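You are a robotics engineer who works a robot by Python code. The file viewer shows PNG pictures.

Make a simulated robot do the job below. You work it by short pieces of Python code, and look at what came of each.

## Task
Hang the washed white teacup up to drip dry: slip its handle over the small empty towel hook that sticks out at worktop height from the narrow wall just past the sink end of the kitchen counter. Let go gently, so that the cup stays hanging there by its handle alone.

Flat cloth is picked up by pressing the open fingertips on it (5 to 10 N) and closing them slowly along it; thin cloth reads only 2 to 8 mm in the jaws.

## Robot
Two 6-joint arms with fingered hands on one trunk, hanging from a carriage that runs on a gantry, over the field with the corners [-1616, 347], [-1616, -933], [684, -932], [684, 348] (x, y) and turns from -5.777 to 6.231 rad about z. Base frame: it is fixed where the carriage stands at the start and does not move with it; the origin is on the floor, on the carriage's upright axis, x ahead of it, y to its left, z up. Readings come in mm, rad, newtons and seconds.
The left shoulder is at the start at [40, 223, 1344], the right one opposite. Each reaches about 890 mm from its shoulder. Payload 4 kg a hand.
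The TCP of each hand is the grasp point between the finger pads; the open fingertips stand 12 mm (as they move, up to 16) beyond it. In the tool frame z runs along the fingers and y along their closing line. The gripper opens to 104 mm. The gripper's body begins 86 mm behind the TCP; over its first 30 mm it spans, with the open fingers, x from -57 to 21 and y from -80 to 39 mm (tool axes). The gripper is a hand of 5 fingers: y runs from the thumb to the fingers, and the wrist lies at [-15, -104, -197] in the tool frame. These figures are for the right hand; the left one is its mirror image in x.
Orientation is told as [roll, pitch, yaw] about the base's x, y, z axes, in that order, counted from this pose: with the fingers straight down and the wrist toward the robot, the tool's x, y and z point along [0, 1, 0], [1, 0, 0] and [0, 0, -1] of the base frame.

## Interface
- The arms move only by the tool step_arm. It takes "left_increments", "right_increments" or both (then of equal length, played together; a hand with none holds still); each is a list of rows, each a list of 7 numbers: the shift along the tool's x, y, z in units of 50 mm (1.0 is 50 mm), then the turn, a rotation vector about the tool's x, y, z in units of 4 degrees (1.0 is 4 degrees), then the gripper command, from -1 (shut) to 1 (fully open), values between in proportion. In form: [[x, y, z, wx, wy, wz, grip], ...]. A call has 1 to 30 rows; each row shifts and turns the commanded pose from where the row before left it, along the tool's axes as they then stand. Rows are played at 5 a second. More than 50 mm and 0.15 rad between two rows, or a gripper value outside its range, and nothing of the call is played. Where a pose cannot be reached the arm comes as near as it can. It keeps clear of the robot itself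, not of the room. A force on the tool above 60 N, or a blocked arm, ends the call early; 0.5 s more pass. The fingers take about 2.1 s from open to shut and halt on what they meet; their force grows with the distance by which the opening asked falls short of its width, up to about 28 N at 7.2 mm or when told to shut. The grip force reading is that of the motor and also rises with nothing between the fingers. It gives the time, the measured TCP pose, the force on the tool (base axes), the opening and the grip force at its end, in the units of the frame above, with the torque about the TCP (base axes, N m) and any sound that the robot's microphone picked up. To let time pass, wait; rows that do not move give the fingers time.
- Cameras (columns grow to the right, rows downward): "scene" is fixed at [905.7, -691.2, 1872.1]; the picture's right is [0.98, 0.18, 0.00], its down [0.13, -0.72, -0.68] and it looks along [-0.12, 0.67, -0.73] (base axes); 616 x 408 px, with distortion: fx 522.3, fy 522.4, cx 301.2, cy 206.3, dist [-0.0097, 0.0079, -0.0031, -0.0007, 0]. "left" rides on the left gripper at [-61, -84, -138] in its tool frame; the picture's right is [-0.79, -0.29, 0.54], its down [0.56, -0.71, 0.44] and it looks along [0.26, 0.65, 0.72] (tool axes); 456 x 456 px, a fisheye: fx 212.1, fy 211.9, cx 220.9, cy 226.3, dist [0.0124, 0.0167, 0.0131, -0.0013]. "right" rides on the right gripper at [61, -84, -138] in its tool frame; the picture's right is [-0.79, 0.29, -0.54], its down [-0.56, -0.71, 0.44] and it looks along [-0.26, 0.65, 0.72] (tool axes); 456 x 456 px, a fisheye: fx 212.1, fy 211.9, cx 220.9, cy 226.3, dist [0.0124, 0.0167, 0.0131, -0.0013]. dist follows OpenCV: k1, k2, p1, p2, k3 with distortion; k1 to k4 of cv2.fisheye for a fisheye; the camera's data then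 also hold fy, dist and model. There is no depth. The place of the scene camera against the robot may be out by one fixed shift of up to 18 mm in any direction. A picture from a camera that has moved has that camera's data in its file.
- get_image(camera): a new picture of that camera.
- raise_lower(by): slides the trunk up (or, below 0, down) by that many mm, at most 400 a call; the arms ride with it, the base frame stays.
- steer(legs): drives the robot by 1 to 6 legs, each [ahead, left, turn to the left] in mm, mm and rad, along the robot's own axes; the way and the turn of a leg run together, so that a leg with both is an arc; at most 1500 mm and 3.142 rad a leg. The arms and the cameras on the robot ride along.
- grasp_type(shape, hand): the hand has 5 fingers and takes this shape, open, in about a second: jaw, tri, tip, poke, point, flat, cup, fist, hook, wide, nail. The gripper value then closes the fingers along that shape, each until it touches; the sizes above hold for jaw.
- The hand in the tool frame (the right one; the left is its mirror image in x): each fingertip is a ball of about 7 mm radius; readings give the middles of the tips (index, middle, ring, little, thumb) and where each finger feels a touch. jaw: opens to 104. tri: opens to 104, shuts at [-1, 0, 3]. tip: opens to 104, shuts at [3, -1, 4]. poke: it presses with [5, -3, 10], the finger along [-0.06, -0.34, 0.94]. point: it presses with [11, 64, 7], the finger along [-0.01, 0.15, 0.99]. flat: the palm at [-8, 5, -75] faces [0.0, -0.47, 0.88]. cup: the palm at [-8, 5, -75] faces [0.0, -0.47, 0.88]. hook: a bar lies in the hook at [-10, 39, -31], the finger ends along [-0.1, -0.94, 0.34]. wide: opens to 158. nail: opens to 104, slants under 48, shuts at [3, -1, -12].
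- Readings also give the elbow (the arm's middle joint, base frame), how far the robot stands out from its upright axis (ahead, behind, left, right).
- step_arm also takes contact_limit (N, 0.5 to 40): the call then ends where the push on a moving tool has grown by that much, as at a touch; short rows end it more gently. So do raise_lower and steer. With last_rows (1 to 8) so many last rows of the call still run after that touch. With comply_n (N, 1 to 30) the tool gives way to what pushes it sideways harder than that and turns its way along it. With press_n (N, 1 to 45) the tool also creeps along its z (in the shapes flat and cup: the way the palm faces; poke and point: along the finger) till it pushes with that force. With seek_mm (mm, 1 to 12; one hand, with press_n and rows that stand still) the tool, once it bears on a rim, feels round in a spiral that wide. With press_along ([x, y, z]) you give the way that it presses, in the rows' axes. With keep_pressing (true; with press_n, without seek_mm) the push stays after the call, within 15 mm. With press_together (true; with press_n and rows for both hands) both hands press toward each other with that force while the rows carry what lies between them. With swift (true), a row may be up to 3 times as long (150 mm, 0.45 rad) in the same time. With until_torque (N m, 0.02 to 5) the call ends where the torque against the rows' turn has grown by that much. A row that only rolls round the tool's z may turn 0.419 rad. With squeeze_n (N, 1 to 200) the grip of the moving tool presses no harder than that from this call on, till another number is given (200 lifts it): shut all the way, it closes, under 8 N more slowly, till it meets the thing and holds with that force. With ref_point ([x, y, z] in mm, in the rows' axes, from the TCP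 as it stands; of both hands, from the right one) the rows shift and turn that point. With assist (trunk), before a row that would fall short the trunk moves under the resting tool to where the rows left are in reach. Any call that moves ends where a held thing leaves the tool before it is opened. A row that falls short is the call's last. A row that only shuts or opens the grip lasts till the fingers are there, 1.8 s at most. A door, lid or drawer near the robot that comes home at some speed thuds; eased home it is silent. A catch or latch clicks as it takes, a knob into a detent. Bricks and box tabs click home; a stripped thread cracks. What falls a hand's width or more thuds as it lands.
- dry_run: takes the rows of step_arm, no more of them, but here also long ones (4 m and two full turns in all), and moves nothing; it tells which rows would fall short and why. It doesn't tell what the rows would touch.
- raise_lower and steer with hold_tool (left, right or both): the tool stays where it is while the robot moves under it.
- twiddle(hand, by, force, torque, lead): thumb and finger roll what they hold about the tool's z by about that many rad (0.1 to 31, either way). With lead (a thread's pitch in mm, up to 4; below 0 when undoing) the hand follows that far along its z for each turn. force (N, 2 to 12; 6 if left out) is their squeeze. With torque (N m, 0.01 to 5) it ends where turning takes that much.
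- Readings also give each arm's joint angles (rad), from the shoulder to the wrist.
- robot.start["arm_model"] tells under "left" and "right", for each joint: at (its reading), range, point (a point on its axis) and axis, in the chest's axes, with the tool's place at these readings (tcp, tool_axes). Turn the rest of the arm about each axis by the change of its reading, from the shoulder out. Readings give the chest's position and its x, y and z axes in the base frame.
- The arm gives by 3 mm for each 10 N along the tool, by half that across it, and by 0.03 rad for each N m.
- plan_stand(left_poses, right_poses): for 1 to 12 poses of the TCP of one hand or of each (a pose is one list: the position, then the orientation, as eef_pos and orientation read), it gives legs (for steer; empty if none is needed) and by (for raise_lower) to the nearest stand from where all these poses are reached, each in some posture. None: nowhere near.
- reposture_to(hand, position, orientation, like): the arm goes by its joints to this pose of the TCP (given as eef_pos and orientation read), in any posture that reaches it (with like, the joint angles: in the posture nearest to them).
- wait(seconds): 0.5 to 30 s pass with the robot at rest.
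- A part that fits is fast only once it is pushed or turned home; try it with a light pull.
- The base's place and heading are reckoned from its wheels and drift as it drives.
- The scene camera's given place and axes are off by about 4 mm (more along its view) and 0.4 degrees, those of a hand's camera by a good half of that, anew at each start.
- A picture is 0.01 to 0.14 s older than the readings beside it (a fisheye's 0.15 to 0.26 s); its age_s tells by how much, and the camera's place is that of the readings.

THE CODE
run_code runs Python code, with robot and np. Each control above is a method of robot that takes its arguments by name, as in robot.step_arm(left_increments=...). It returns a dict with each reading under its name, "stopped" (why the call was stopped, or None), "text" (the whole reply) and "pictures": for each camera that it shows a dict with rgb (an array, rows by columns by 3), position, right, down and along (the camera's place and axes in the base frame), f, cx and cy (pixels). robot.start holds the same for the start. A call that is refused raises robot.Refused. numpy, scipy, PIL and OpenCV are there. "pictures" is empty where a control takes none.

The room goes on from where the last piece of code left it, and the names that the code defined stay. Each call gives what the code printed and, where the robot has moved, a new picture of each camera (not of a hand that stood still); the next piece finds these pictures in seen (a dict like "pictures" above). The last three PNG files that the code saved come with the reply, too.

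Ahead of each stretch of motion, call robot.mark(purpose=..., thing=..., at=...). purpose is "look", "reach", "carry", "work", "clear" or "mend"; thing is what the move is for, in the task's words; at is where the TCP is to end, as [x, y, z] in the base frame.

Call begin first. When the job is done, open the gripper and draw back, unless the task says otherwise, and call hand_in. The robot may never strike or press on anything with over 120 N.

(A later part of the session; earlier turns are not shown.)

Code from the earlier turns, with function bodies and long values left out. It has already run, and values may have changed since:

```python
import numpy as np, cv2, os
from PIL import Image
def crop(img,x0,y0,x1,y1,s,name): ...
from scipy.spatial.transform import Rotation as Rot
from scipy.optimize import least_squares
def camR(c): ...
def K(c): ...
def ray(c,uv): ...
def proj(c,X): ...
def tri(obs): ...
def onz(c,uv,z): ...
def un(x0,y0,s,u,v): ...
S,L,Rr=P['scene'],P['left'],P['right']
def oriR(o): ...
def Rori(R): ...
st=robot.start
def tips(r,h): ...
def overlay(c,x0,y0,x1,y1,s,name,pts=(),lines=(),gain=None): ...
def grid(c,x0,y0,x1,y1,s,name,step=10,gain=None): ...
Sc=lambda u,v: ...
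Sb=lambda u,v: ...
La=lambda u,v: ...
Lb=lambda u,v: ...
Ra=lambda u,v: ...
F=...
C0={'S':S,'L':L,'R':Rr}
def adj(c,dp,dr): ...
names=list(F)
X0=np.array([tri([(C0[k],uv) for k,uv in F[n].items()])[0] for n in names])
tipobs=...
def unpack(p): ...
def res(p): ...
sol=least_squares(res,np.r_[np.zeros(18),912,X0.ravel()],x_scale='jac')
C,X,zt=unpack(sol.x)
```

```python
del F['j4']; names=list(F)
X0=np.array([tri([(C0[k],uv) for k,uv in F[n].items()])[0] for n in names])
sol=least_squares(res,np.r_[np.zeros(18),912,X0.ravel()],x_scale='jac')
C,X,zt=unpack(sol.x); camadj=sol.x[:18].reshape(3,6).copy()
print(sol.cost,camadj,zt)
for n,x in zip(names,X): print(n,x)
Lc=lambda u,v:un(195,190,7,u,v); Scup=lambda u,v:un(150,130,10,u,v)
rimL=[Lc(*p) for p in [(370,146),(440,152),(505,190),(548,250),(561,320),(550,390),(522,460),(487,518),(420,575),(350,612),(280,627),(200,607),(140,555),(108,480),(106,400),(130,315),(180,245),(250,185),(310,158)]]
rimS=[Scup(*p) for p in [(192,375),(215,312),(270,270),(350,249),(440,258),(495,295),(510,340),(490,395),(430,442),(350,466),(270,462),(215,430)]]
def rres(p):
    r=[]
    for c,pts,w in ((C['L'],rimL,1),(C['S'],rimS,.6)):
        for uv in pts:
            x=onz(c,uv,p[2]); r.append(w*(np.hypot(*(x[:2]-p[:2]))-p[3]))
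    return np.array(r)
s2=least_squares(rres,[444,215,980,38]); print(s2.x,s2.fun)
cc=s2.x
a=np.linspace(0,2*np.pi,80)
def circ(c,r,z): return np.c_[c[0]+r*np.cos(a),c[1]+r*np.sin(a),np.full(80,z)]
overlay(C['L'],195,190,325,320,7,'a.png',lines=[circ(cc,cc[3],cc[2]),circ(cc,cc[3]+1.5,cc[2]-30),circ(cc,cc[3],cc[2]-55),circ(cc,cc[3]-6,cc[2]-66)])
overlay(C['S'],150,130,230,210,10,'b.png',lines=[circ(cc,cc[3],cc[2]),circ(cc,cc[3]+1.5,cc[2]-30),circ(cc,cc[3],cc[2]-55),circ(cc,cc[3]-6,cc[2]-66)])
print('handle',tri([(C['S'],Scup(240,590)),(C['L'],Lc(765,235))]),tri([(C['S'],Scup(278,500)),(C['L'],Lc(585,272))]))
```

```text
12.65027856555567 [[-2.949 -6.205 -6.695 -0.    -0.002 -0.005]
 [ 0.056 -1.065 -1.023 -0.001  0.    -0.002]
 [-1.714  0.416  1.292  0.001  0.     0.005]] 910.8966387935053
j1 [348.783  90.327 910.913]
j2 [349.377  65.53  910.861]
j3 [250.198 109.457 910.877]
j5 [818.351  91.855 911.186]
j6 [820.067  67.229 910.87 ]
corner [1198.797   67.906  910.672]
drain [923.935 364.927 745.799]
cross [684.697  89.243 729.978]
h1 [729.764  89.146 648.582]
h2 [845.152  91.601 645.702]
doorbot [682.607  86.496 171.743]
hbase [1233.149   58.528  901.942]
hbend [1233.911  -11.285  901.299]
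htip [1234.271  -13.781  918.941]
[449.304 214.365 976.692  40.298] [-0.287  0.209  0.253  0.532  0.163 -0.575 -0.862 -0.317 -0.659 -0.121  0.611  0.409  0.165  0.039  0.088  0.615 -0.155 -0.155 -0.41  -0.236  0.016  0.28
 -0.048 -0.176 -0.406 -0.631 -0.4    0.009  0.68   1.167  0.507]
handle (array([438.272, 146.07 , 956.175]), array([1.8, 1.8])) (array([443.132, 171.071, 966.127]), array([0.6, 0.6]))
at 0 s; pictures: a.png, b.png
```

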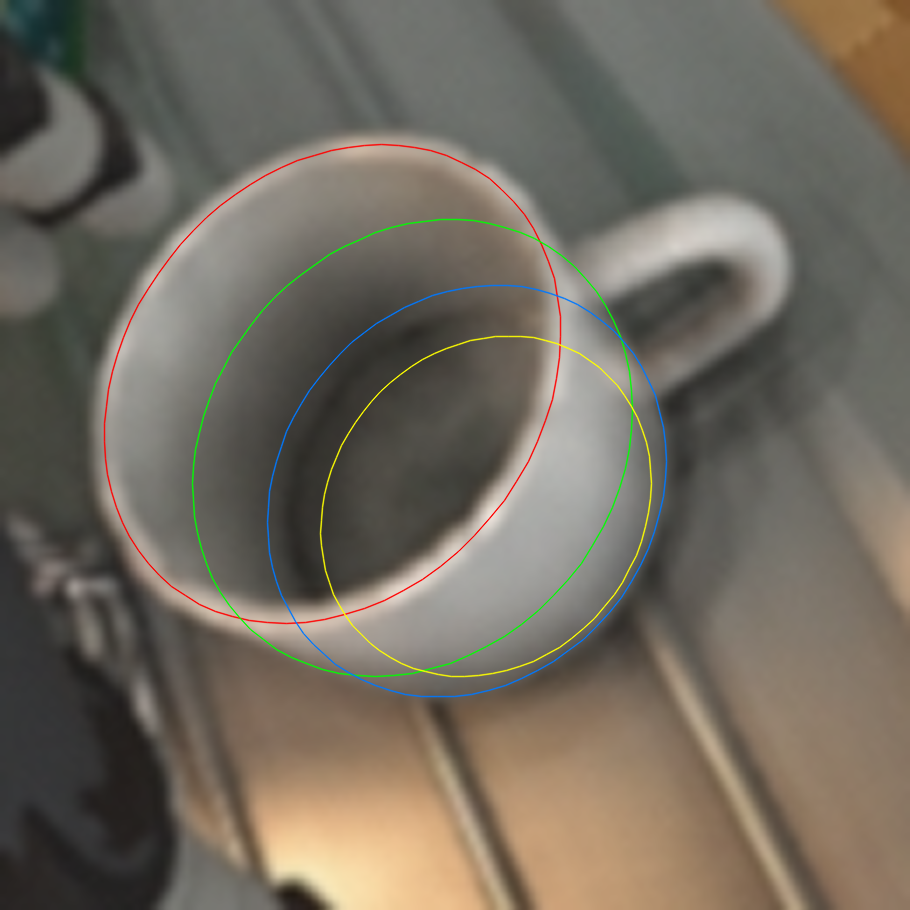

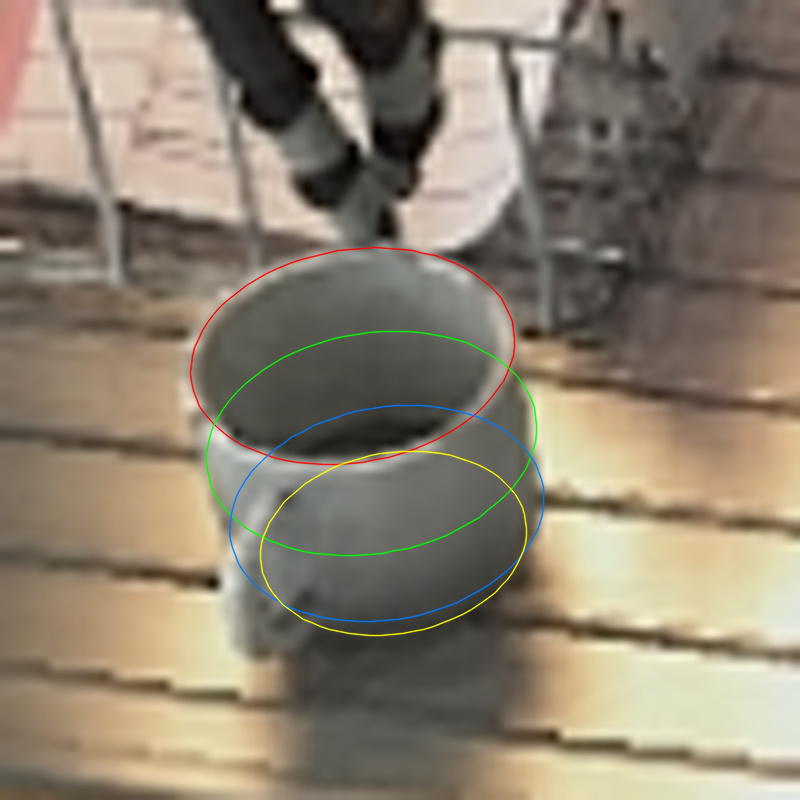

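```python
def rectify(c,O,U,V,u0,u1,v0,v1,s,name,step=10,gain=None,extra=()):
    us=np.arange(u0,u1,1/s); vs=np.arange(v1,v0,-1/s)
    uu,vv=np.meshgrid(us,vs)
    Xp=np.array(O)+uu.reshape(-1,1)*np.array(U)+vv.reshape(-1,1)*np.array(V)
    uv=proj(c,Xp).reshape(len(vs),len(us),2).astype(np.float32)
    im=cv2.remap(np.ascontiguousarray(c['rgb']),uv[...,0],uv[...,1],cv2.INTER_CUBIC)
    if gain is not None: im=np.clip(255*(im/255.)**gain,0,255).astype(np.uint8)
    ov=im.copy()
    for u in np.arange(np.ceil(u0/step)*step,u1,step):
        x=int((u-u0)*s); cv2.line(ov,(x,0),(x,im.shape[0]),(0,255,255),1); cv2.putText(im,'%d'%u,(x+2,12),0,.45,(255,255,0),1); cv2.putText(ov,'%d'%u,(x+2,12),0,.45,(255,255,0),1)
    for v in np.arange(np.ceil(v0/step)*step,v1,step):
        y=int((v1-v)*s); cv2.line(ov,(0,y),(im.shape[1],y),(0,255,255),1); cv2.putText(im,'%d'%v,(2,y-2),0,.45,(255,255,0),1); cv2.putText(ov,'%d'%v,(2,y-2),0,.45,(255,255,0),1)
    im=cv2.addWeighted(im,.7,ov,.3,0)
    for e in extra:
        q=np.round(np.c_[(np.array(e)[:,0]-u0)*s,(v1-np.array(e)[:,1])*s]).astype(np.int32)
        cv2.polylines(im,[q.reshape(-1,1,2)],False,(255,0,0),1,cv2.LINE_AA)
    if name: Image.fromarray(im).save(name)
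    return im
az=np.radians(-99); hd=np.array([np.cos(az),np.sin(az),0])
rectify(C['L'],cc[:3],hd,[0,0,1],20,95,-75,10,10,'a.png')
rectify(C['S'],[0,0,955],[1,0,0],[0,1,0],400,500,120,270,6,'b.png')
rectify(C['L'],[1234,0,900],[0,-1,0],[0,0,1],-80,40,-30,50,8,'c.png',gain=1.5)
```

```text
at 0 s; pictures: a.png, b.png, c.png
```

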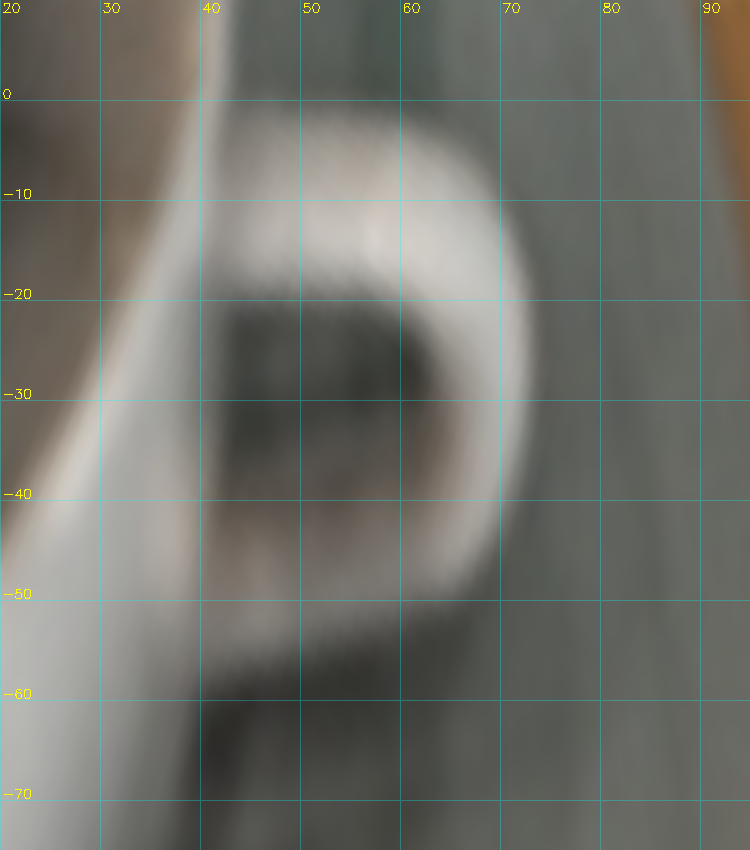

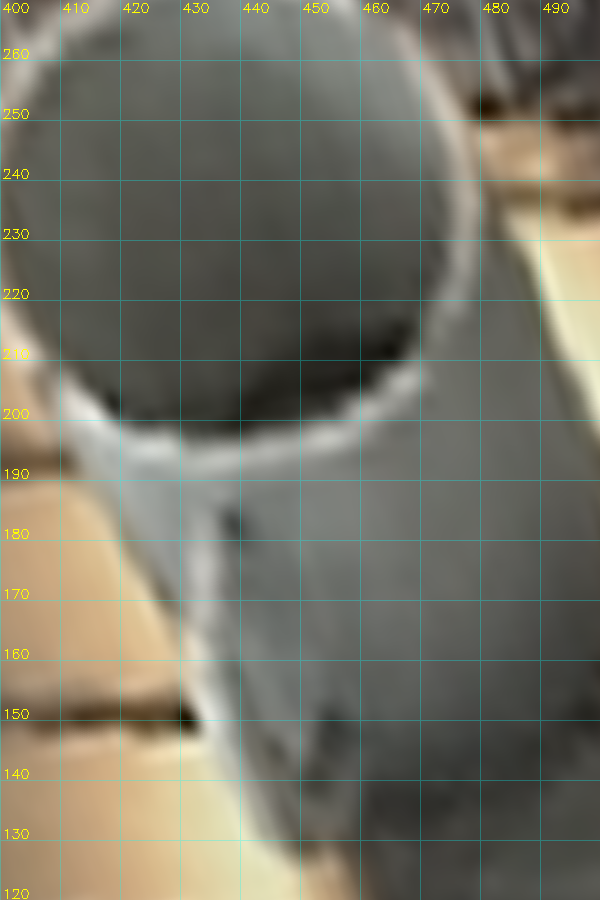

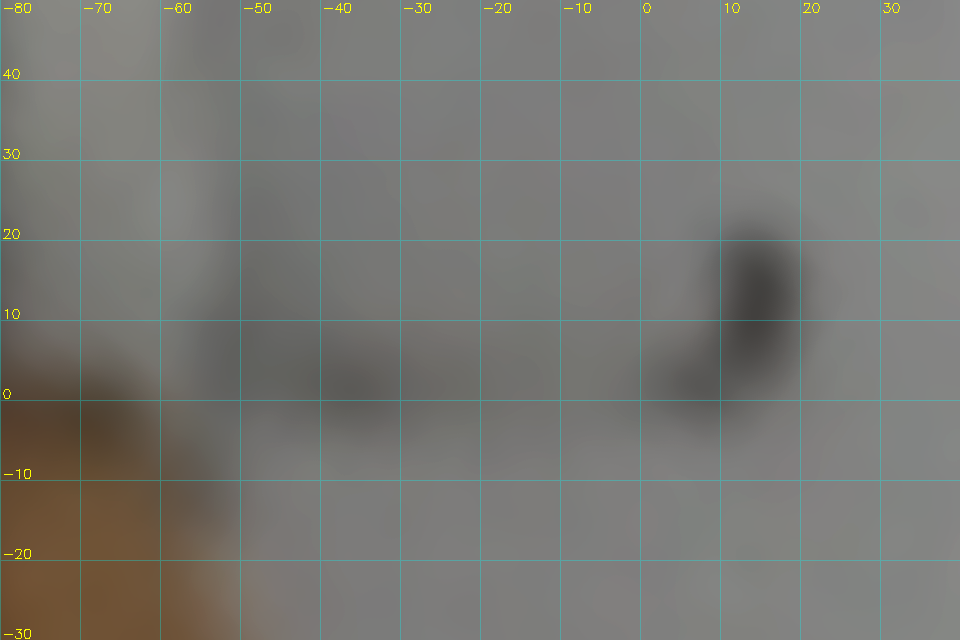

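```python
pl=np.array(st['left_eef_pos']); Rl=oriR(st['left_orientation'])
A=rectify(C['S'],pl+Rl[:,0]*-11,Rl[:,1],-Rl[:,2],-100,100,-30,130,5,'a.png',gain=.7)
B=rectify(C['L'],pl+Rl[:,0]*-11,Rl[:,1],-Rl[:,2],-100,100,-30,130,5,'b.png',gain=.6)
grid(L,130,230,290,456,5,'c.png')
```

```text
at 0 s; pictures: a.png, b.png, c.png
```

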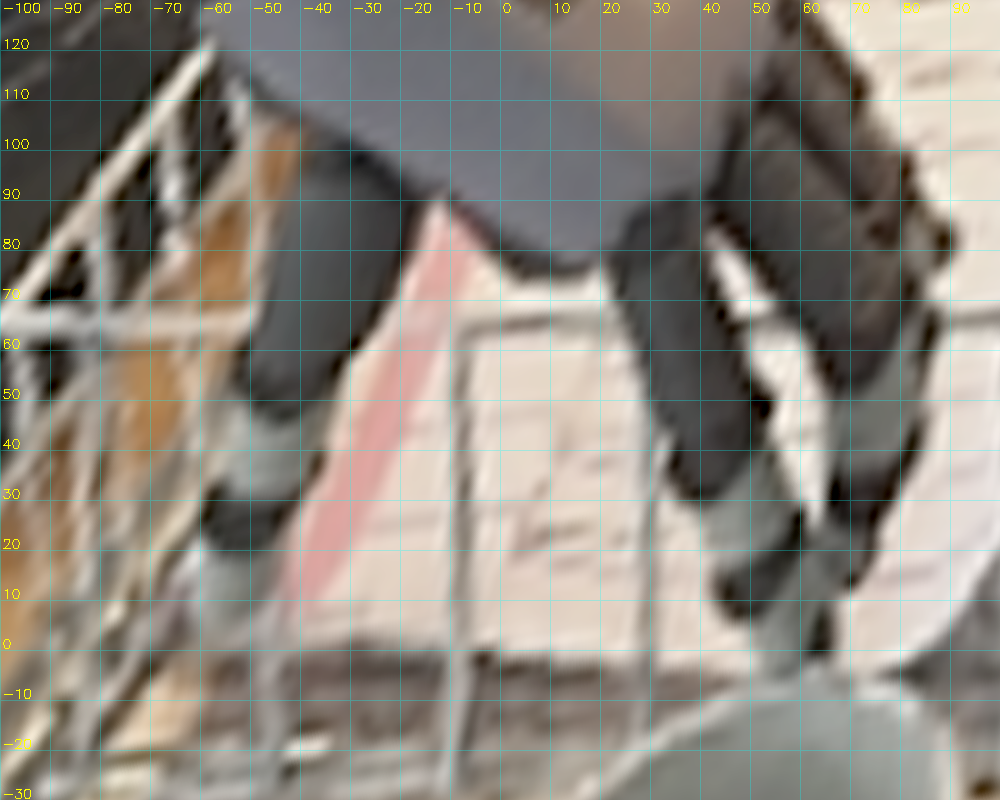

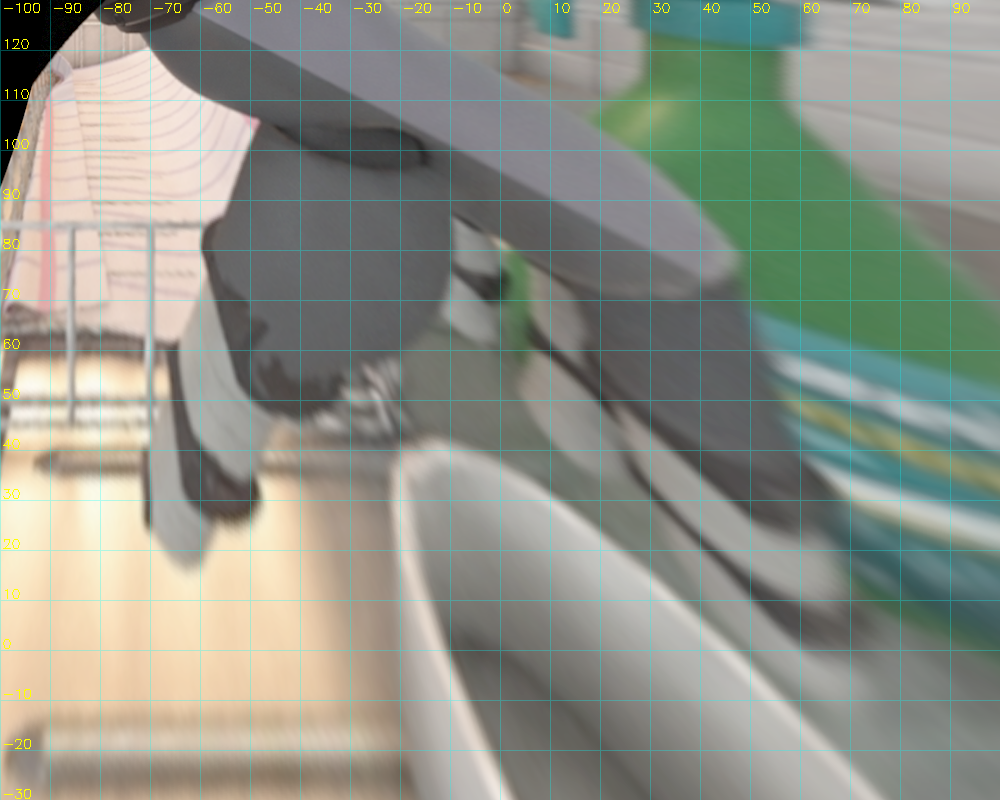

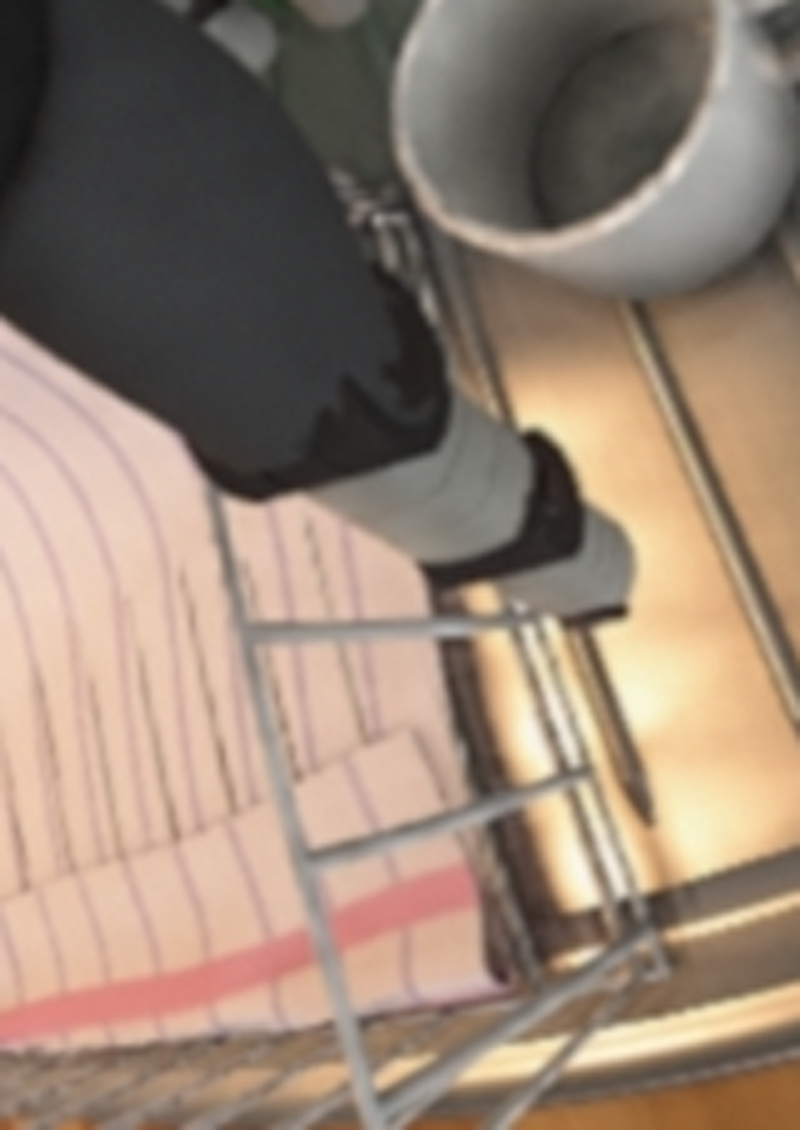

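```python
Lr=lambda u,v:un(130,230,5,u,v); Sr=lambda u,v:un(120,90,9,u,v)
print('rack top corner',tri([(C['L'],Lr(378,1122)),(C['S'],Sr(60,325))]))
print('rack bottom corner',tri([(C['L'],Lr(660,970)),(C['S'],Sr(105,580))]))
for ls in [(310,858),(245,632)]:
    for ss in [(190,340),(322,355),(450,372)]:
        print(ls,ss,tri([(C['L'],Lr(*ls)),(C['S'],Sr(*ss))]))
grid(S,110,40,310,200,6,'a.png',gain=1.2)
print('spray nozzle',tri([(C['L'],(58,141)),(C['S'],(234,84))]))
print('spray collar',tri([(C['L'],(101,131)),(C['S'],(253,107))]))
```

```text
rack top corner (array([ 264.407,  302.862, 1007.122]), array([0.4, 0.4]))
rack bottom corner (array([260.187, 292.648, 916.849]), array([0.4, 0.4]))
(310, 858) (190, 340) (array([ 312.553,  289.626, 1019.042]), array([0.7, 0.7]))
(310, 858) (322, 355) (array([311.316, 355.701, 954.948]), array([5.3, 5.3]))
(310, 858) (450, 372) (array([310.113, 428.211, 884.052]), array([11.6, 11.6]))
(245, 632) (190, 340) (array([ 340.977,  246.245, 1061.753]), array([5., 5.]))
(245, 632) (322, 355) (array([ 352.366,  290.092, 1019.49 ]), array([1.3, 1.3]))
(245, 632) (450, 372) (array([364.48 , 336.46 , 974.286]), array([2.3, 2.3]))
spray nozzle (array([ 570.562,  305.948, 1170.073]), array([1.2, 1.2]))
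spray collar (array([ 619.655,  280.765, 1130.216]), array([2., 2.]))
at 0 s; pictures: a.png
```

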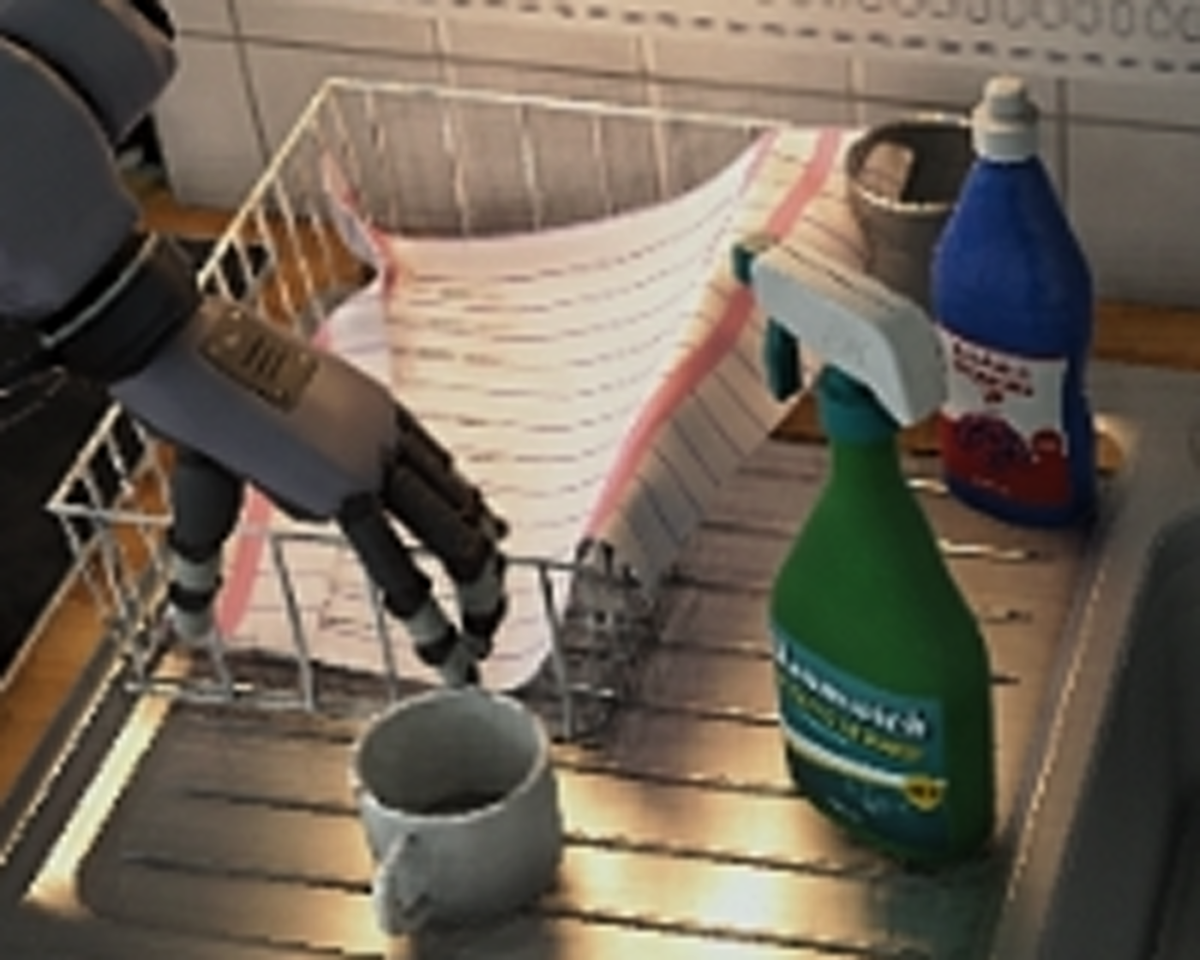

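```python
rectify(C['R'],[0,0,0],[1,0,0],[0,1,0],-800,1700,-2000,400,.4,'a.png',step=200,gain=.7)
grid(Rr,0,0,456,456,2,'b.png',gain=.7)
rectify(C['R'],[1359,0,0],[0,-1,0],[0,0,1],-300,1500,0,2000,.5,'c.png',step=100,gain=.8)
```

```text
at 0 s; pictures: a.png, b.png, c.png
```

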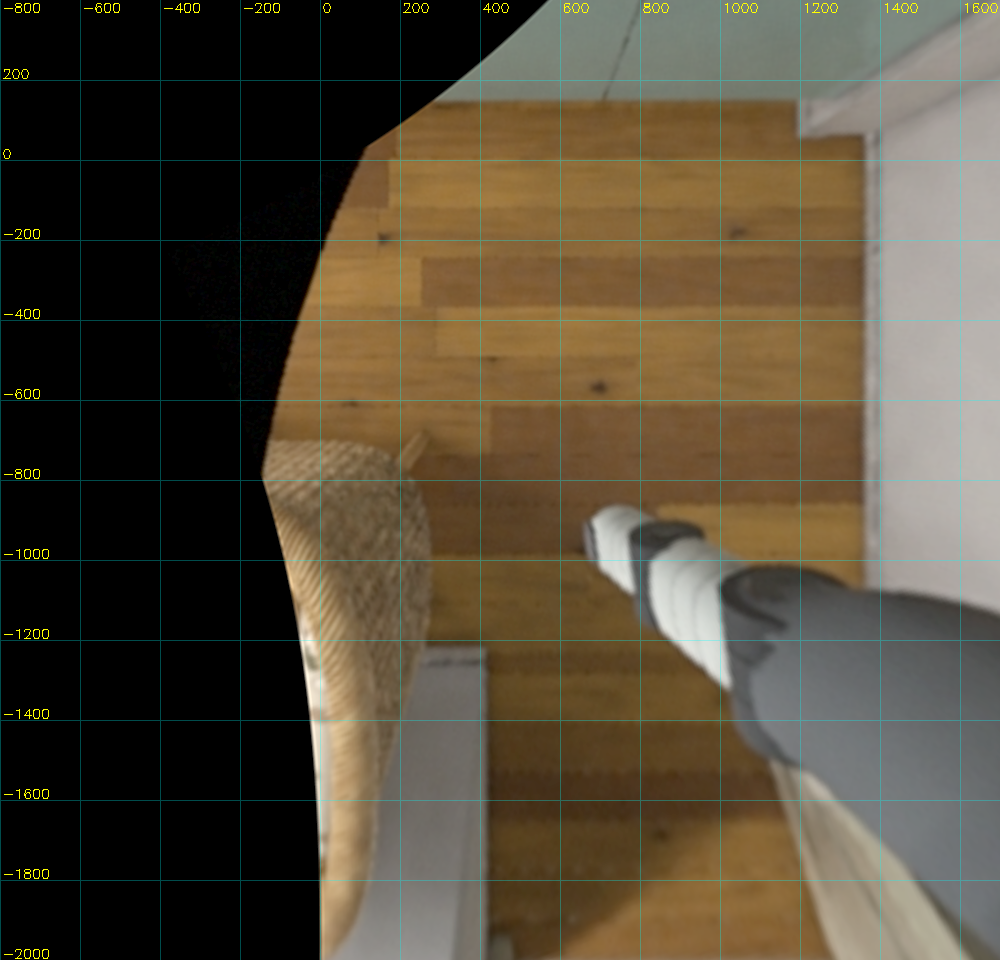

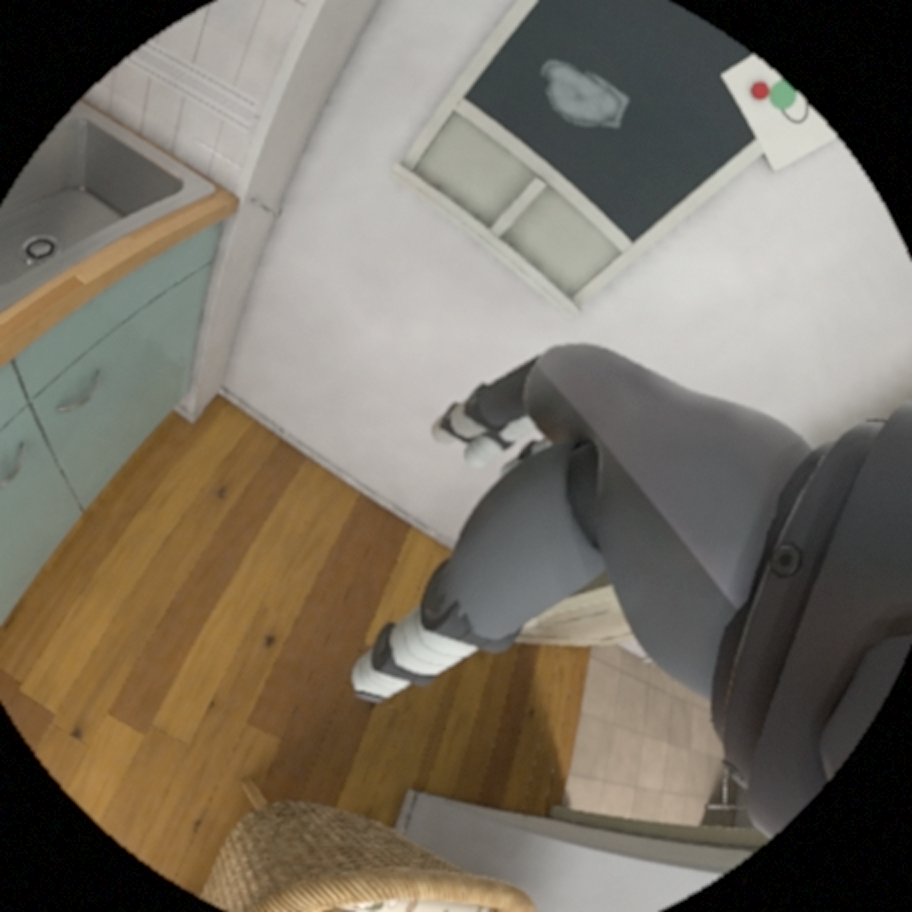

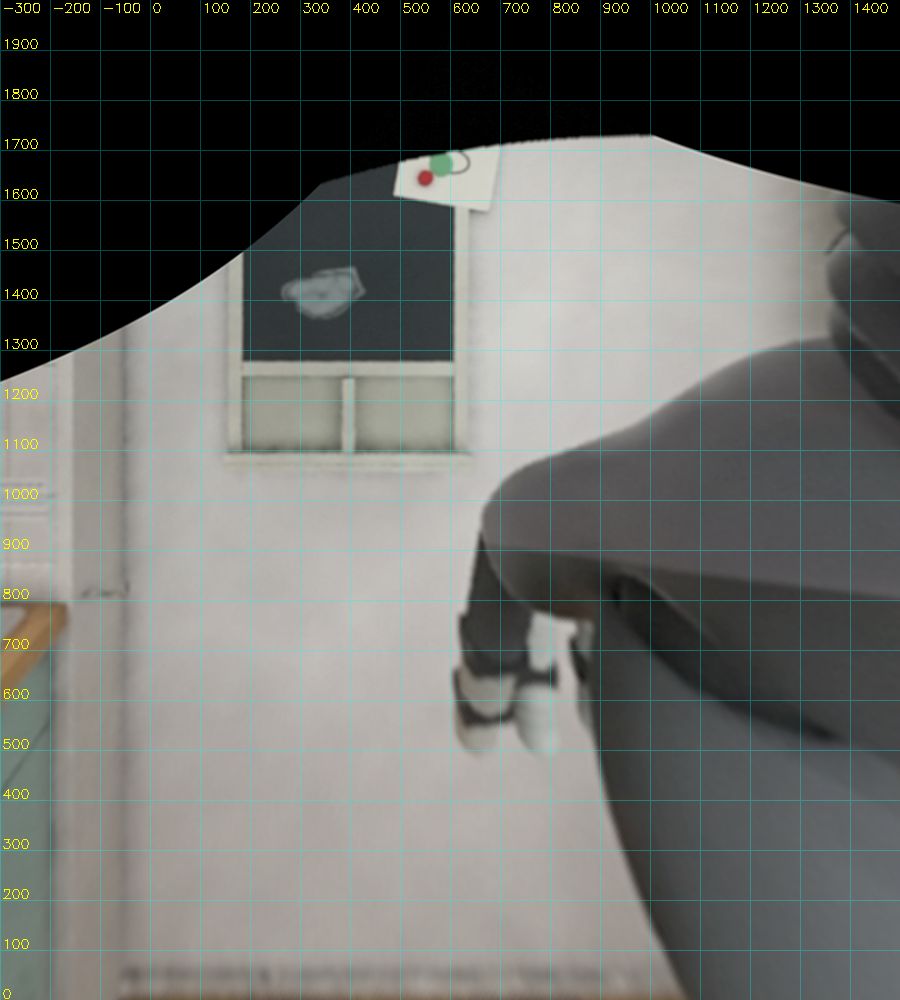

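```python
AM=robot.start['arm_model']
def fk(h,q):
    m=AM[h]; Rm=np.eye(3); t=np.zeros(3); pts=[]
    for i in range(7):
        p=np.array(m['point'][i]); ax=np.array(m['axis'][i]); pts.append(Rm@p+t)
        if np.linalg.norm(ax)<.5: continue
        Ri=Rot.from_rotvec(ax/np.linalg.norm(ax)*(q[i]-m['at'][i])).as_matrix()
        t=Rm@(p-Ri@p)+t; Rm=Rm@Ri
    return Rm@np.array(m['tcp'])+t, Rm@np.array(m['tool_axes']).T, np.array(pts)
def Rz(a): return Rot.from_euler('z',a).as_matrix()
def Ry(a): return Rot.from_euler('y',a).as_matrix()
def Rx(a): return Rot.from_euler('x',a).as_matrix()
act=[0,1,3,4,5,6]
def ik(h,p,R,q0,chest=(0,0,1345),hd=0,lim=True):
    pc=Rz(-hd)@(np.array(p)-chest); Rc=Rz(-hd)@R
    rg=np.array(AM[h]['range'])[act]
    def f(x):
        q=np.zeros(7); q[act]=x; a,b,_=fk(h,q)
        return np.r_[(a-pc),200*Rot.from_matrix(b@Rc.T).as_rotvec()]
    x0=np.array(q0)[act]
    s=least_squares(f,np.clip(x0,rg[:,0]+1e-4,rg[:,1]-1e-4),bounds=(rg[:,0],rg[:,1])) if lim else least_squares(f,x0)
    q=np.zeros(7); q[act]=s.x
    pts=fk(h,q)[2]@Rz(hd).T+chest
    return q,np.linalg.norm(s.fun),pts
d2r=np.radians
cupc=cc[:3].copy()
# cup frame: x toward handle, z toward opening, origin at rim centre
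Rcup0=Rz(az)
def graspR(phi,tilt=0): return oriR([0,0,az-d2r(phi)+np.pi])@Rx(d2r(tilt))
def hangR(al,th,yw=0): return Rx(-d2r(th))@Rz(d2r(yw))@Ry(-d2r(90-al))
q0=np.array(st['left_joint angles'])
for phi in (32,40,50):
    Rg=graspR(phi); pg=cupc+[0,0,-14]
    print(phi,Rori(Rg),ik('left',pg,Rg,q0)[:2],ik('left',pg,Rg,q0,lim=False)[0])
Rg=graspR(40); Rct=Rcup0.T@Rg; pct=np.array([0,0,-14.])
barc=np.array([62.5,0,-25])
for hdg in (0,.4,.8,1.2):
  for th in (0,40):
    Rc=hangR(15,th); o=np.array([1234,0,902])-Rc@barc
    p=o+Rc@pct; Rt=Rc@Rct
    for ch in [(450,-300,1345),(600,-400,1345),(500,-250,1150)]:
        out=[]
        for qs in (q0,[0.3,.3,0,1.5,0.4,-1.0,0.3],[0.3,.3,0,1.5,2,1.0,0.3],[0.3,.3,0,1.5,-1,1.0,-1]):
            q,e,pts=ik('left',p,Rt,qs,ch,hdg)
            if e<1 and not any(np.allclose(q,o_[0],atol=.02) for o_ in out): out.append((q,pts[3].round()))
        print(hdg,th,ch,p.round(),[(a.round(2).tolist(),b.tolist()) for a,b in out])
```

```text
32 [0.    0.    0.855] (array([ 0.103,  0.439,  0.   ,  2.137, -2.862,  1.773, -2.171]), np.float64(74.3394197836955)) [ 0.062 -0.123  0.     2.208 -3.736  1.746 -2.573]
40 [0.    0.    0.716] (array([ 0.085,  0.432,  0.   ,  2.144, -2.862,  1.709, -2.298]), np.float64(64.13817747124436)) [ 0.049 -0.048  0.     2.22  -3.596  1.725 -2.633]
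50 [0.    0.    0.541] (array([ 0.067,  0.419,  0.   ,  2.149, -2.862,  1.639, -2.458]), np.float64(50.08444702189134)) [ 0.04   0.055  0.     2.222 -3.412  1.692 -2.699]
0 0 (450, -300, 1345) [1207.    0.  844.] [([0.89, 0.07, 0.0, 0.29, 2.41, 0.5, 0.07], [775.0, -54.0, 1151.0])]
0 0 (600, -400, 1345) [1207.    0.  844.] []
0 0 (500, -250, 1150) [1207.    0.  844.] [([0.53, -0.24, 0.0, 1.31, -0.7, -1.14, 2.82], [736.0, -109.0, 877.0]), ([0.52, 0.01, 0.0, 1.55, 2.74, 1.3, -0.47], [737.0, -22.0, 866.0])]
0 40 (450, -300, 1345) [1207.  -37.  858.] [([0.76, 0.17, 0.0, 0.4, -2.53, 0.53, -0.67], [746.0, -18.0, 1121.0])]
0 40 (600, -400, 1345) [1207.  -37.  858.] [([0.18, 0.46, 0.0, 1.21, -2.35, 0.77, -0.48], [726.0, -23.0, 1048.0]), ([0.17, 0.23, 0.0, 1.46, 0.41, -0.93, 2.9], [726.0, -97.0, 1020.0])]
0 40 (500, -250, 1150) [1207.  -37.  858.] [([0.57, 0.17, 0.0, 1.46, -2.84, 1.32, -0.16], [748.0, 31.0, 880.0])]
0.4 0 (450, -300, 1345) [1207.    0.  844.] []
0.4 0 (600, -400, 1345) [1207.    0.  844.] [([0.52, -0.24, 0.0, 0.65, -0.85, -0.44, 2.99], [759.0, -178.0, 1070.0]), ([0.5, -0.06, 0.0, 0.91, 2.84, 0.57, -0.64], [735.0, -125.0, 1058.0])]
0.4 0 (500, -250, 1150) [1207.    0.  844.] []
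0.4 40 (450, -300, 1345) [1207.  -37.  858.] []
0.4 40 (600, -400, 1345) [1207.  -37.  858.] [([0.55, 0.02, 0.0, 0.78, -2.57, 0.79, -0.86], [738.0, -93.0, 1068.0]), ([0.54, -0.19, 0.0, 0.97, 0.25, -0.89, 2.53], [758.0, -160.0, 1070.0])]
0.4 40 (500, -250, 1150) [1207.  -37.  858.] []
0.8 0 (450, -300, 1345) [1207.    0.  844.] []
0.8 0 (600, -400, 1345) [1207.    0.  844.] []
0.8 0 (500, -250, 1150) [1207.    0.  844.] []
0.8 40 (450, -300, 1345) [1207.  -37.  858.] []
0.8 40 (600, -400, 1345) [1207.  -37.  858.] []
0.8 40 (500, -250, 1150) [1207.  -37.  858.] []
1.2 0 (450, -300, 1345) [1207.    0.  844.] []
1.2 0 (600, -400, 1345) [1207.    0.  844.] []
1.2 0 (500, -250, 1150) [1207.    0.  844.] []
1.2 40 (450, -300, 1345) [1207.  -37.  858.] []
1.2 40 (600, -400, 1345) [1207.  -37.  858.] []
1.2 40 (500, -250, 1150) [1207.  -37.  858.] []
at 0 s; pictures: none, as the robot has not moved
```

```python
import itertools,time
rg=np.array(AM['left']['range'])
def margin(q): return min(np.min((q-rg[:,0])[act]),np.min((rg[:,1]-q)[act]))
def ikfast(h,p,R,q0,chest,hd,n=40):
    pc=Rz(-hd)@(np.array(p)-chest); Rc=Rz(-hd)@R; q=np.array(q0,float); m=AM[h]
    AX=np.array(m['axis']); PT=np.array(m['point']); at=np.array(m['at'])
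    for it in range(n):
        Rm=np.eye(3); t=np.zeros(3); W=[];Q=[]
        for i in act:
            ax=AX[i]/np.linalg.norm(AX[i]); W.append(Rm@ax); Q.append(Rm@PT[i]+t)
            Ri=cv2.Rodrigues(ax*(q[i]-at[i]))[0]; t=Rm@(PT[i]-Ri@PT[i])+t; Rm=Rm@Ri
        a_=Rm@np.array(m['tcp'])+t; b_=Rm@np.array(m['tool_axes']).T
        e=np.r_[pc-a_,200*cv2.Rodrigues(Rc@b_.T)[0].ravel()]
        if np.linalg.norm(e)<.2: break
        W=np.array(W);Q=np.array(Q)
        J=np.vstack([np.cross(W,a_-Q).T,200*W.T])
        dq=J.T@np.linalg.solve(J@J.T+25*np.eye(6),e); dq*=min(1,.4/np.abs(dq).max())
        q[act]+=dq
    return q,np.linalg.norm(e),Q[2]@Rz(hd).T+chest
PHI=45
Rg=graspR(PHI,5); pg=cupc+[0,0,-14]; Rct=Rcup0.T@Rg
def hangpose(al,th,bar):
    Rc=hangR(al,th); o=np.array(bar)-Rc@barc
    return o+Rc@pct,Rc@Rct
HP=[hangpose(15,40,[1234,-70,925]),hangpose(15,40,[1234,-10,925]),hangpose(15,3,[1234,0,902])]
p_,R_=HP[-1]; HP.append((p_-R_[:,2]*70,R_))
t0=time.time(); out=[]
for hdg in (-.9,-.6,-.3,0):
  for x in (450,550,650):
    for y in (-350,-450,-550,-650):
      for z in (1345,1200):
        q=np.array([0.4,.4,0,1.2,-2.3,.8,-.5]); ms=[];ok=True;qs=[]
        for p,Rt in HP:
            q,e,el=ikfast('left',p,Rt,q,np.array([x,y,z]),hdg)
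            if e>1 or q[5]<0: ok=False;break
            ms.append(min(margin(q),q[5],q[3]-.3)); qs.append(q.round(2))
        if ok: out.append((round(min(ms),2),hdg,x,y,z,qs[1],qs[2],el.round()))
out.sort(key=lambda o:-o[0])
for o in out[:25]: print(o)
print(time.time()-t0)
out=[]
for hdg in (-.6,-.3,0,.3,.6):
  for x in (0,100,200):
    for y in (0,-100,-200,-300,-400,-500):
        q,e,el=ikfast('left',pg,Rg,q0,np.array([x,y,1345]),hdg)
        if e<1 and margin(q)>0: print(round(margin(q),2),hdg,x,y,q.round(2),el.round())
```

```text
(np.float64(0.41), 0, 550, -650, 1200, array([ 0.58,  0.81,  0.  ,  0.71, -1.86,  0.92, -1.04]), array([ 0.51,  0.77,  0.  ,  0.77, -2.35,  0.54, -1.11]), array([ 656., -143., 1014.]))
(np.float64(0.34), 0, 650, -650, 1200, array([ 0.03,  1.08,  0.  ,  1.15, -1.5 ,  0.73, -0.87]), array([ 0.03,  1.04,  0.  ,  1.2 , -2.29,  0.5 , -0.68]), array([ 697.,  -87., 1142.]))
(np.float64(0.31), -0.3, 450, -550, 1200, array([ 0.29,  1.01,  0.  ,  0.86, -1.74,  0.73, -0.73]), array([ 0.29,  0.97,  0.  ,  0.92, -2.55,  0.57, -0.53]), array([ 664.,  -43., 1082.]))
(np.float64(0.15), 0, 550, -550, 1345, array([ 0.45,  0.56,  0.  ,  0.64, -1.86,  0.64, -1.17]), array([ 0.5 ,  0.51,  0.  ,  0.52, -2.44,  0.2 , -1.16]), array([ 667., -118., 1081.]))
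(np.float64(0.15), 0, 650, -650, 1345, array([ 0.21,  0.76,  0.  ,  0.7 , -1.44,  0.69, -1.4 ]), array([ 0.25,  0.65,  0.  ,  0.58, -1.46,  0.18, -1.97]), array([ 701., -179., 1104.]))
(np.float64(0.14), 0, 550, -550, 1200, array([ 0.4 ,  0.76,  0.  ,  1.13, -2.07,  0.91, -0.63]), array([ 0.36,  0.71,  0.  ,  1.2 , -2.72,  0.74, -0.63]), array([641., -54., 995.]))
(np.float64(0.08), 0, 450, -550, 1200, array([ 0.86,  0.56,  0.  ,  0.51, -2.19,  0.84, -0.96]), array([ 0.81,  0.53,  0.  ,  0.55, -2.78,  0.52, -0.94]), array([ 643., -114.,  975.]))
(np.float64(0.05), 0, 650, -550, 1200, array([-0.05,  1.07,  0.  ,  1.48, -1.84,  0.69, -0.4 ]), array([-0.03,  0.98,  0.  ,  1.57, -2.7 ,  0.74, -0.25]), array([ 690.,    9., 1120.]))
(np.float64(0.01), -0.3, 450, -450, 1200, array([ 0.25,  0.95,  0.  ,  1.17, -2.09,  0.77, -0.3 ]), array([ 0.25,  0.87,  0.  ,  1.24, -2.86,  0.82, -0.23]), array([ 665.,   37., 1041.]))
(np.float64(-0.04), 0, 650, -550, 1345, array([ 0.03,  0.72,  0.  ,  1.11, -1.78,  0.58, -0.92]), array([ 0.07,  0.67,  0.  ,  1.12, -2.77,  0.39, -0.53]), array([ 675.,  -73., 1111.]))
(np.float64(-0.07), 0, 650, -450, 1200, array([ 0.  ,  0.91,  0.  ,  1.75, -2.24,  0.87, -0.06]), array([-0.01,  0.78,  0.  ,  1.82, -2.93,  0.99, -0.19]), array([ 677.,   73., 1028.]))
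(np.float64(-0.09), -0.3, 550, -450, 1200, array([-0.37,  1.42,  0.  ,  1.57, -2.05,  0.41,  0.33]), array([-0.19,  1.15,  0.  ,  1.65, -2.85,  0.88,  0.26]), array([ 795.,   67., 1204.]))
(np.float64(-0.12), 0, 550, -450, 1200, array([ 0.35,  0.64,  0.  ,  1.41, -2.34,  1.  , -0.35]), array([ 0.31,  0.56,  0.  ,  1.47, -2.98,  0.94, -0.46]), array([646.,   3., 949.]))
(np.float64(-0.13), -0.3, 450, -650, 1200, array([ 0.72,  0.98,  0.  ,  0.17, -1.61,  0.84, -1.37]), array([ 0.62,  0.92,  0.  ,  0.22, -1.8 ,  0.35, -1.63]), array([ 673., -154., 1064.]))
(np.float64(-0.18), -0.3, 550, -350, 1200, array([-0.07,  1.07,  0.  ,  1.77, -2.42,  0.85,  0.39]), array([-0.03,  0.87,  0.  ,  1.81, -3.04,  1.15,  0.11]), array([ 732.,  147., 1040.]))
(np.float64(-0.2), -0.3, 450, -450, 1345, array([ 0.33,  0.69,  0.  ,  0.7 , -1.88,  0.5 , -0.86]), array([ 0.41,  0.64,  0.  ,  0.67, -3.04,  0.37, -0.31]), array([ 668.,  -36., 1098.]))
(np.float64(-0.2), -0.3, 550, -550, 1345, array([-0.1 ,  0.88,  0.  ,  0.9 , -1.31,  0.42, -1.1 ]), array([ 0.  ,  0.87,  0.  ,  0.9 , -2.75,  0.29, -0.25]), array([ 711.,  -58., 1167.]))
(np.float64(-0.21), 0, 450, -450, 1200, array([ 0.7 ,  0.46,  0.  ,  0.91, -2.43,  0.92, -0.6 ]), array([ 0.66,  0.41,  0.  ,  0.96, -3.07,  0.76, -0.62]), array([639., -55., 940.]))
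(np.float64(-0.22), -0.3, 450, -350, 1200, array([ 0.31,  0.79,  0.  ,  1.38, -2.42,  0.92, -0.04]), array([ 0.3 ,  0.68,  0.  ,  1.42, -3.08,  1.02, -0.17]), array([674.,  83., 974.]))
(np.float64(-0.25), -0.3, 650, -350, 1200, array([-0.58,  1.68,  0.  ,  2.17, -2.85,  0.73,  1.47]), array([-0.37,  1.1 ,  0.  ,  2.12, -3.07,  1.25,  0.5 ]), array([ 843.,  178., 1134.]))
(np.float64(-0.26), 0, 550, -450, 1345, array([ 0.33,  0.47,  0.  ,  0.99, -2.23,  0.65, -0.73]), array([ 0.34,  0.41,  0.  ,  0.99, -3.12,  0.5 , -0.47]), array([ 649.,  -58., 1050.]))
(np.float64(-0.29), -0.6, 450, -450, 1345, array([-0.3 ,  0.98,  0.  ,  0.9 , -1.16,  0.22, -0.91]), array([-0.12,  0.96,  0.  ,  0.92, -3.02,  0.43,  0.31]), array([ 744.,   -8., 1195.]))
(np.float64(-0.3), 0, 650, -450, 1345, array([-0.02,  0.62,  0.  ,  1.38, -2.22,  0.62, -0.49]), array([ 0.  ,  0.53,  0.  ,  1.42, -3.13,  0.61, -0.27]), array([ 660.,  -17., 1072.]))
(np.float64(-0.32), 0, 650, -350, 1200, array([ 0.07,  0.62,  0.  ,  1.94, -2.56,  1.13,  0.01]), array([ 0.02,  0.46,  0.  ,  1.97, -3.18,  1.18, -0.3 ]), array([674.,  78., 923.]))
(np.float64(-0.33), -0.3, 550, -450, 1345, array([-0.12,  0.86,  0.  ,  1.19, -1.98,  0.41, -0.39]), array([-0.04,  0.76,  0.  ,  1.25, -3.13,  0.59,  0.08]), array([ 698.,   19., 1132.]))
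1.7840633392333984
0.16 -0.6 0 0 [-0.81  1.95  0.    2.35 -2.45  1.25 -0.56] [ 433.  362. 1410.]
0.34 -0.3 0 -100 [-0.37  1.37  0.    2.18 -2.51  1.39 -1.5 ] [ 208.  422. 1271.]
0.23 0 0 -200 [ 0.05  0.89  0.    1.92 -2.64  1.47 -2.27] [  81.  291. 1131.]
0.47 0 0 -300 [-0.03  1.14  0.    1.68 -2.39  1.17 -2.34] [  66.  236. 1201.]
0.39 0 0 -400 [-0.04  1.23  0.    1.36 -2.17  0.96 -2.61] [  66.  147. 1228.]
0.05 0 100 -100 [-0.17  0.79  0.    2.35 -2.81  1.71 -2.08] [ 130.  366. 1100.]
0.34 0 100 -200 [-0.39  1.41  0.    2.17 -2.49  1.2  -1.73] [ 147.  363. 1282.]
0.04 0.3 0 -300 [ 0.43  0.49  0.    1.53 -2.82  1.43 -2.86] [  71.  127. 1083.]
0.04 0.3 100 -200 [ 0.11  0.54  0.    2.06 -2.83  1.61 -2.62] [  79.  211. 1054.]
0.28 0.3 100 -300 [ 0.14  0.79  0.    1.81 -2.58  1.39 -2.65] [  63.  177. 1109.]
0.15 0.3 100 -400 [ 0.22  0.89  0.    1.5  -2.41  1.21 -2.86] [  67.  104. 1141.]
0.24 0.3 200 -200 [-0.2   0.96  0.    2.28 -2.61  1.43 -2.26] [  80.  291. 1145.]
0.5 0.3 200 -300 [-0.29  1.32  0.    2.02 -2.36  1.04 -2.22] [  78.  244. 1253.]
0.49 0.3 200 -400 [-0.33  1.42  0.    1.69 -2.09  0.78 -2.51] [  84.  154. 1288.]
0.03 0.6 200 -300 [ 0.21  0.51  0.    1.88 -2.68  1.49 -2.97] [  88.   96. 1056.]
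at 0 s; pictures: none, as the robot has not moved
```

```python
print('leg foot',onz(C['L'],(430,121),0),' table edge at z750',onz(C['R'],(260,320),750),onz(C['R'],(305,293),750),onz(C['R'],(308,322),750))
from scipy.interpolate import splprep,splev
hc=np.array([(40,-11),(48,-10.5),(56,-11),(63,-14.5),(67.5,-21),(69,-28),(68,-35),(64,-42),(56,-46),(48,-48.5),(40,-50)],float)
tck,_=splprep(hc.T,s=0); hcl=np.array(splev(np.linspace(0,1,60),tck)).T
def hookpts(x=1234,yb=58,yt=-14,z=902,zt_=919,rb=7):
    A=[(x,y,z) for y in np.linspace(yb,yt+rb,34)]
    A+=[(x,yt+rb-rb*np.sin(t),z+rb-rb*np.cos(t)) for t in np.linspace(0,np.pi/2,8)[1:]]
    A+=[(x,yt,zz) for zz in np.linspace(z+rb,zt_,7)[1:]]
    return np.array(A)
HK=hookpts()
def clear(o,Rc,HK=HK,hr=2.5):
    q=(HK-o)@Rc
    rad=np.hypot(q[:,0],q[:,1])
    db=np.hypot(np.maximum(rad-42,0),np.maximum(np.maximum(q[:,2],-68-q[:,2]),0))-hr
    dp=np.min(np.hypot(q[:,None,0]-hcl[None,:,0],q[:,None,2]-hcl[None,:,1]),1)
    dh=np.hypot(dp,np.maximum(np.abs(q[:,1])-1.5,0))-4-hr
    return db.min(),dh.min()
barm=np.array([69,0,-28.])
for al in (15,):
  for th in (0,20,30,40,50):
    Rc=hangR(al,th); s=''
    for y in (-30,-22,-14,-8,-2,4):
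        best=max(((min(clear(np.array([1234+dx,y,z])-Rc@barm,Rc)),dx,z) for z in np.arange(912,945,1.) for dx in (-6,-3,0,3) if z>=919+6 or y>-10),key=lambda t:t[0])
        s+=' y%d:%.1f(dx%d z%d)'%(y,*best)
    print(al,th,s)
```

```text
leg foot [ 1031.163 -1185.35      0.   ]  table edge at z750 [ 802.19  -909.391  750.   ] [ 1057.241 -1181.05    750.   ] [  908.381 -1231.715   750.   ]
15 0  y-30:8.3(dx-6 z925) y-22:2.8(dx0 z926) y-14:0.9(dx3 z926) y-8:1.4(dx3 z925) y-2:4.4(dx3 z922) y4:8.8(dx3 z917)
15 20  y-30:12.3(dx-6 z933) y-22:6.5(dx0 z931) y-14:2.8(dx3 z929) y-8:2.3(dx3 z926) y-2:4.5(dx3 z921) y4:7.3(dx3 z916)
15 30  y-30:15.6(dx-6 z938) y-22:9.4(dx-6 z937) y-14:4.7(dx0 z932) y-8:3.3(dx0 z928) y-2:4.6(dx3 z920) y4:6.1(dx0 z916)
15 40  y-30:20.1(dx-6 z943) y-22:13.4(dx-6 z941) y-14:7.4(dx-3 z936) y-8:4.7(dx0 z930) y-2:5.1(dx3 z921) y4:5.9(dx0 z916)
15 50  y-30:21.8(dx3 z944) y-22:17.6(dx-3 z944) y-14:11.4(dx-6 z942) y-8:6.8(dx0 z933) y-2:5.6(dx3 z922) y4:5.3(dx0 z916)
at 0 s; pictures: none, as the robot has not moved
```

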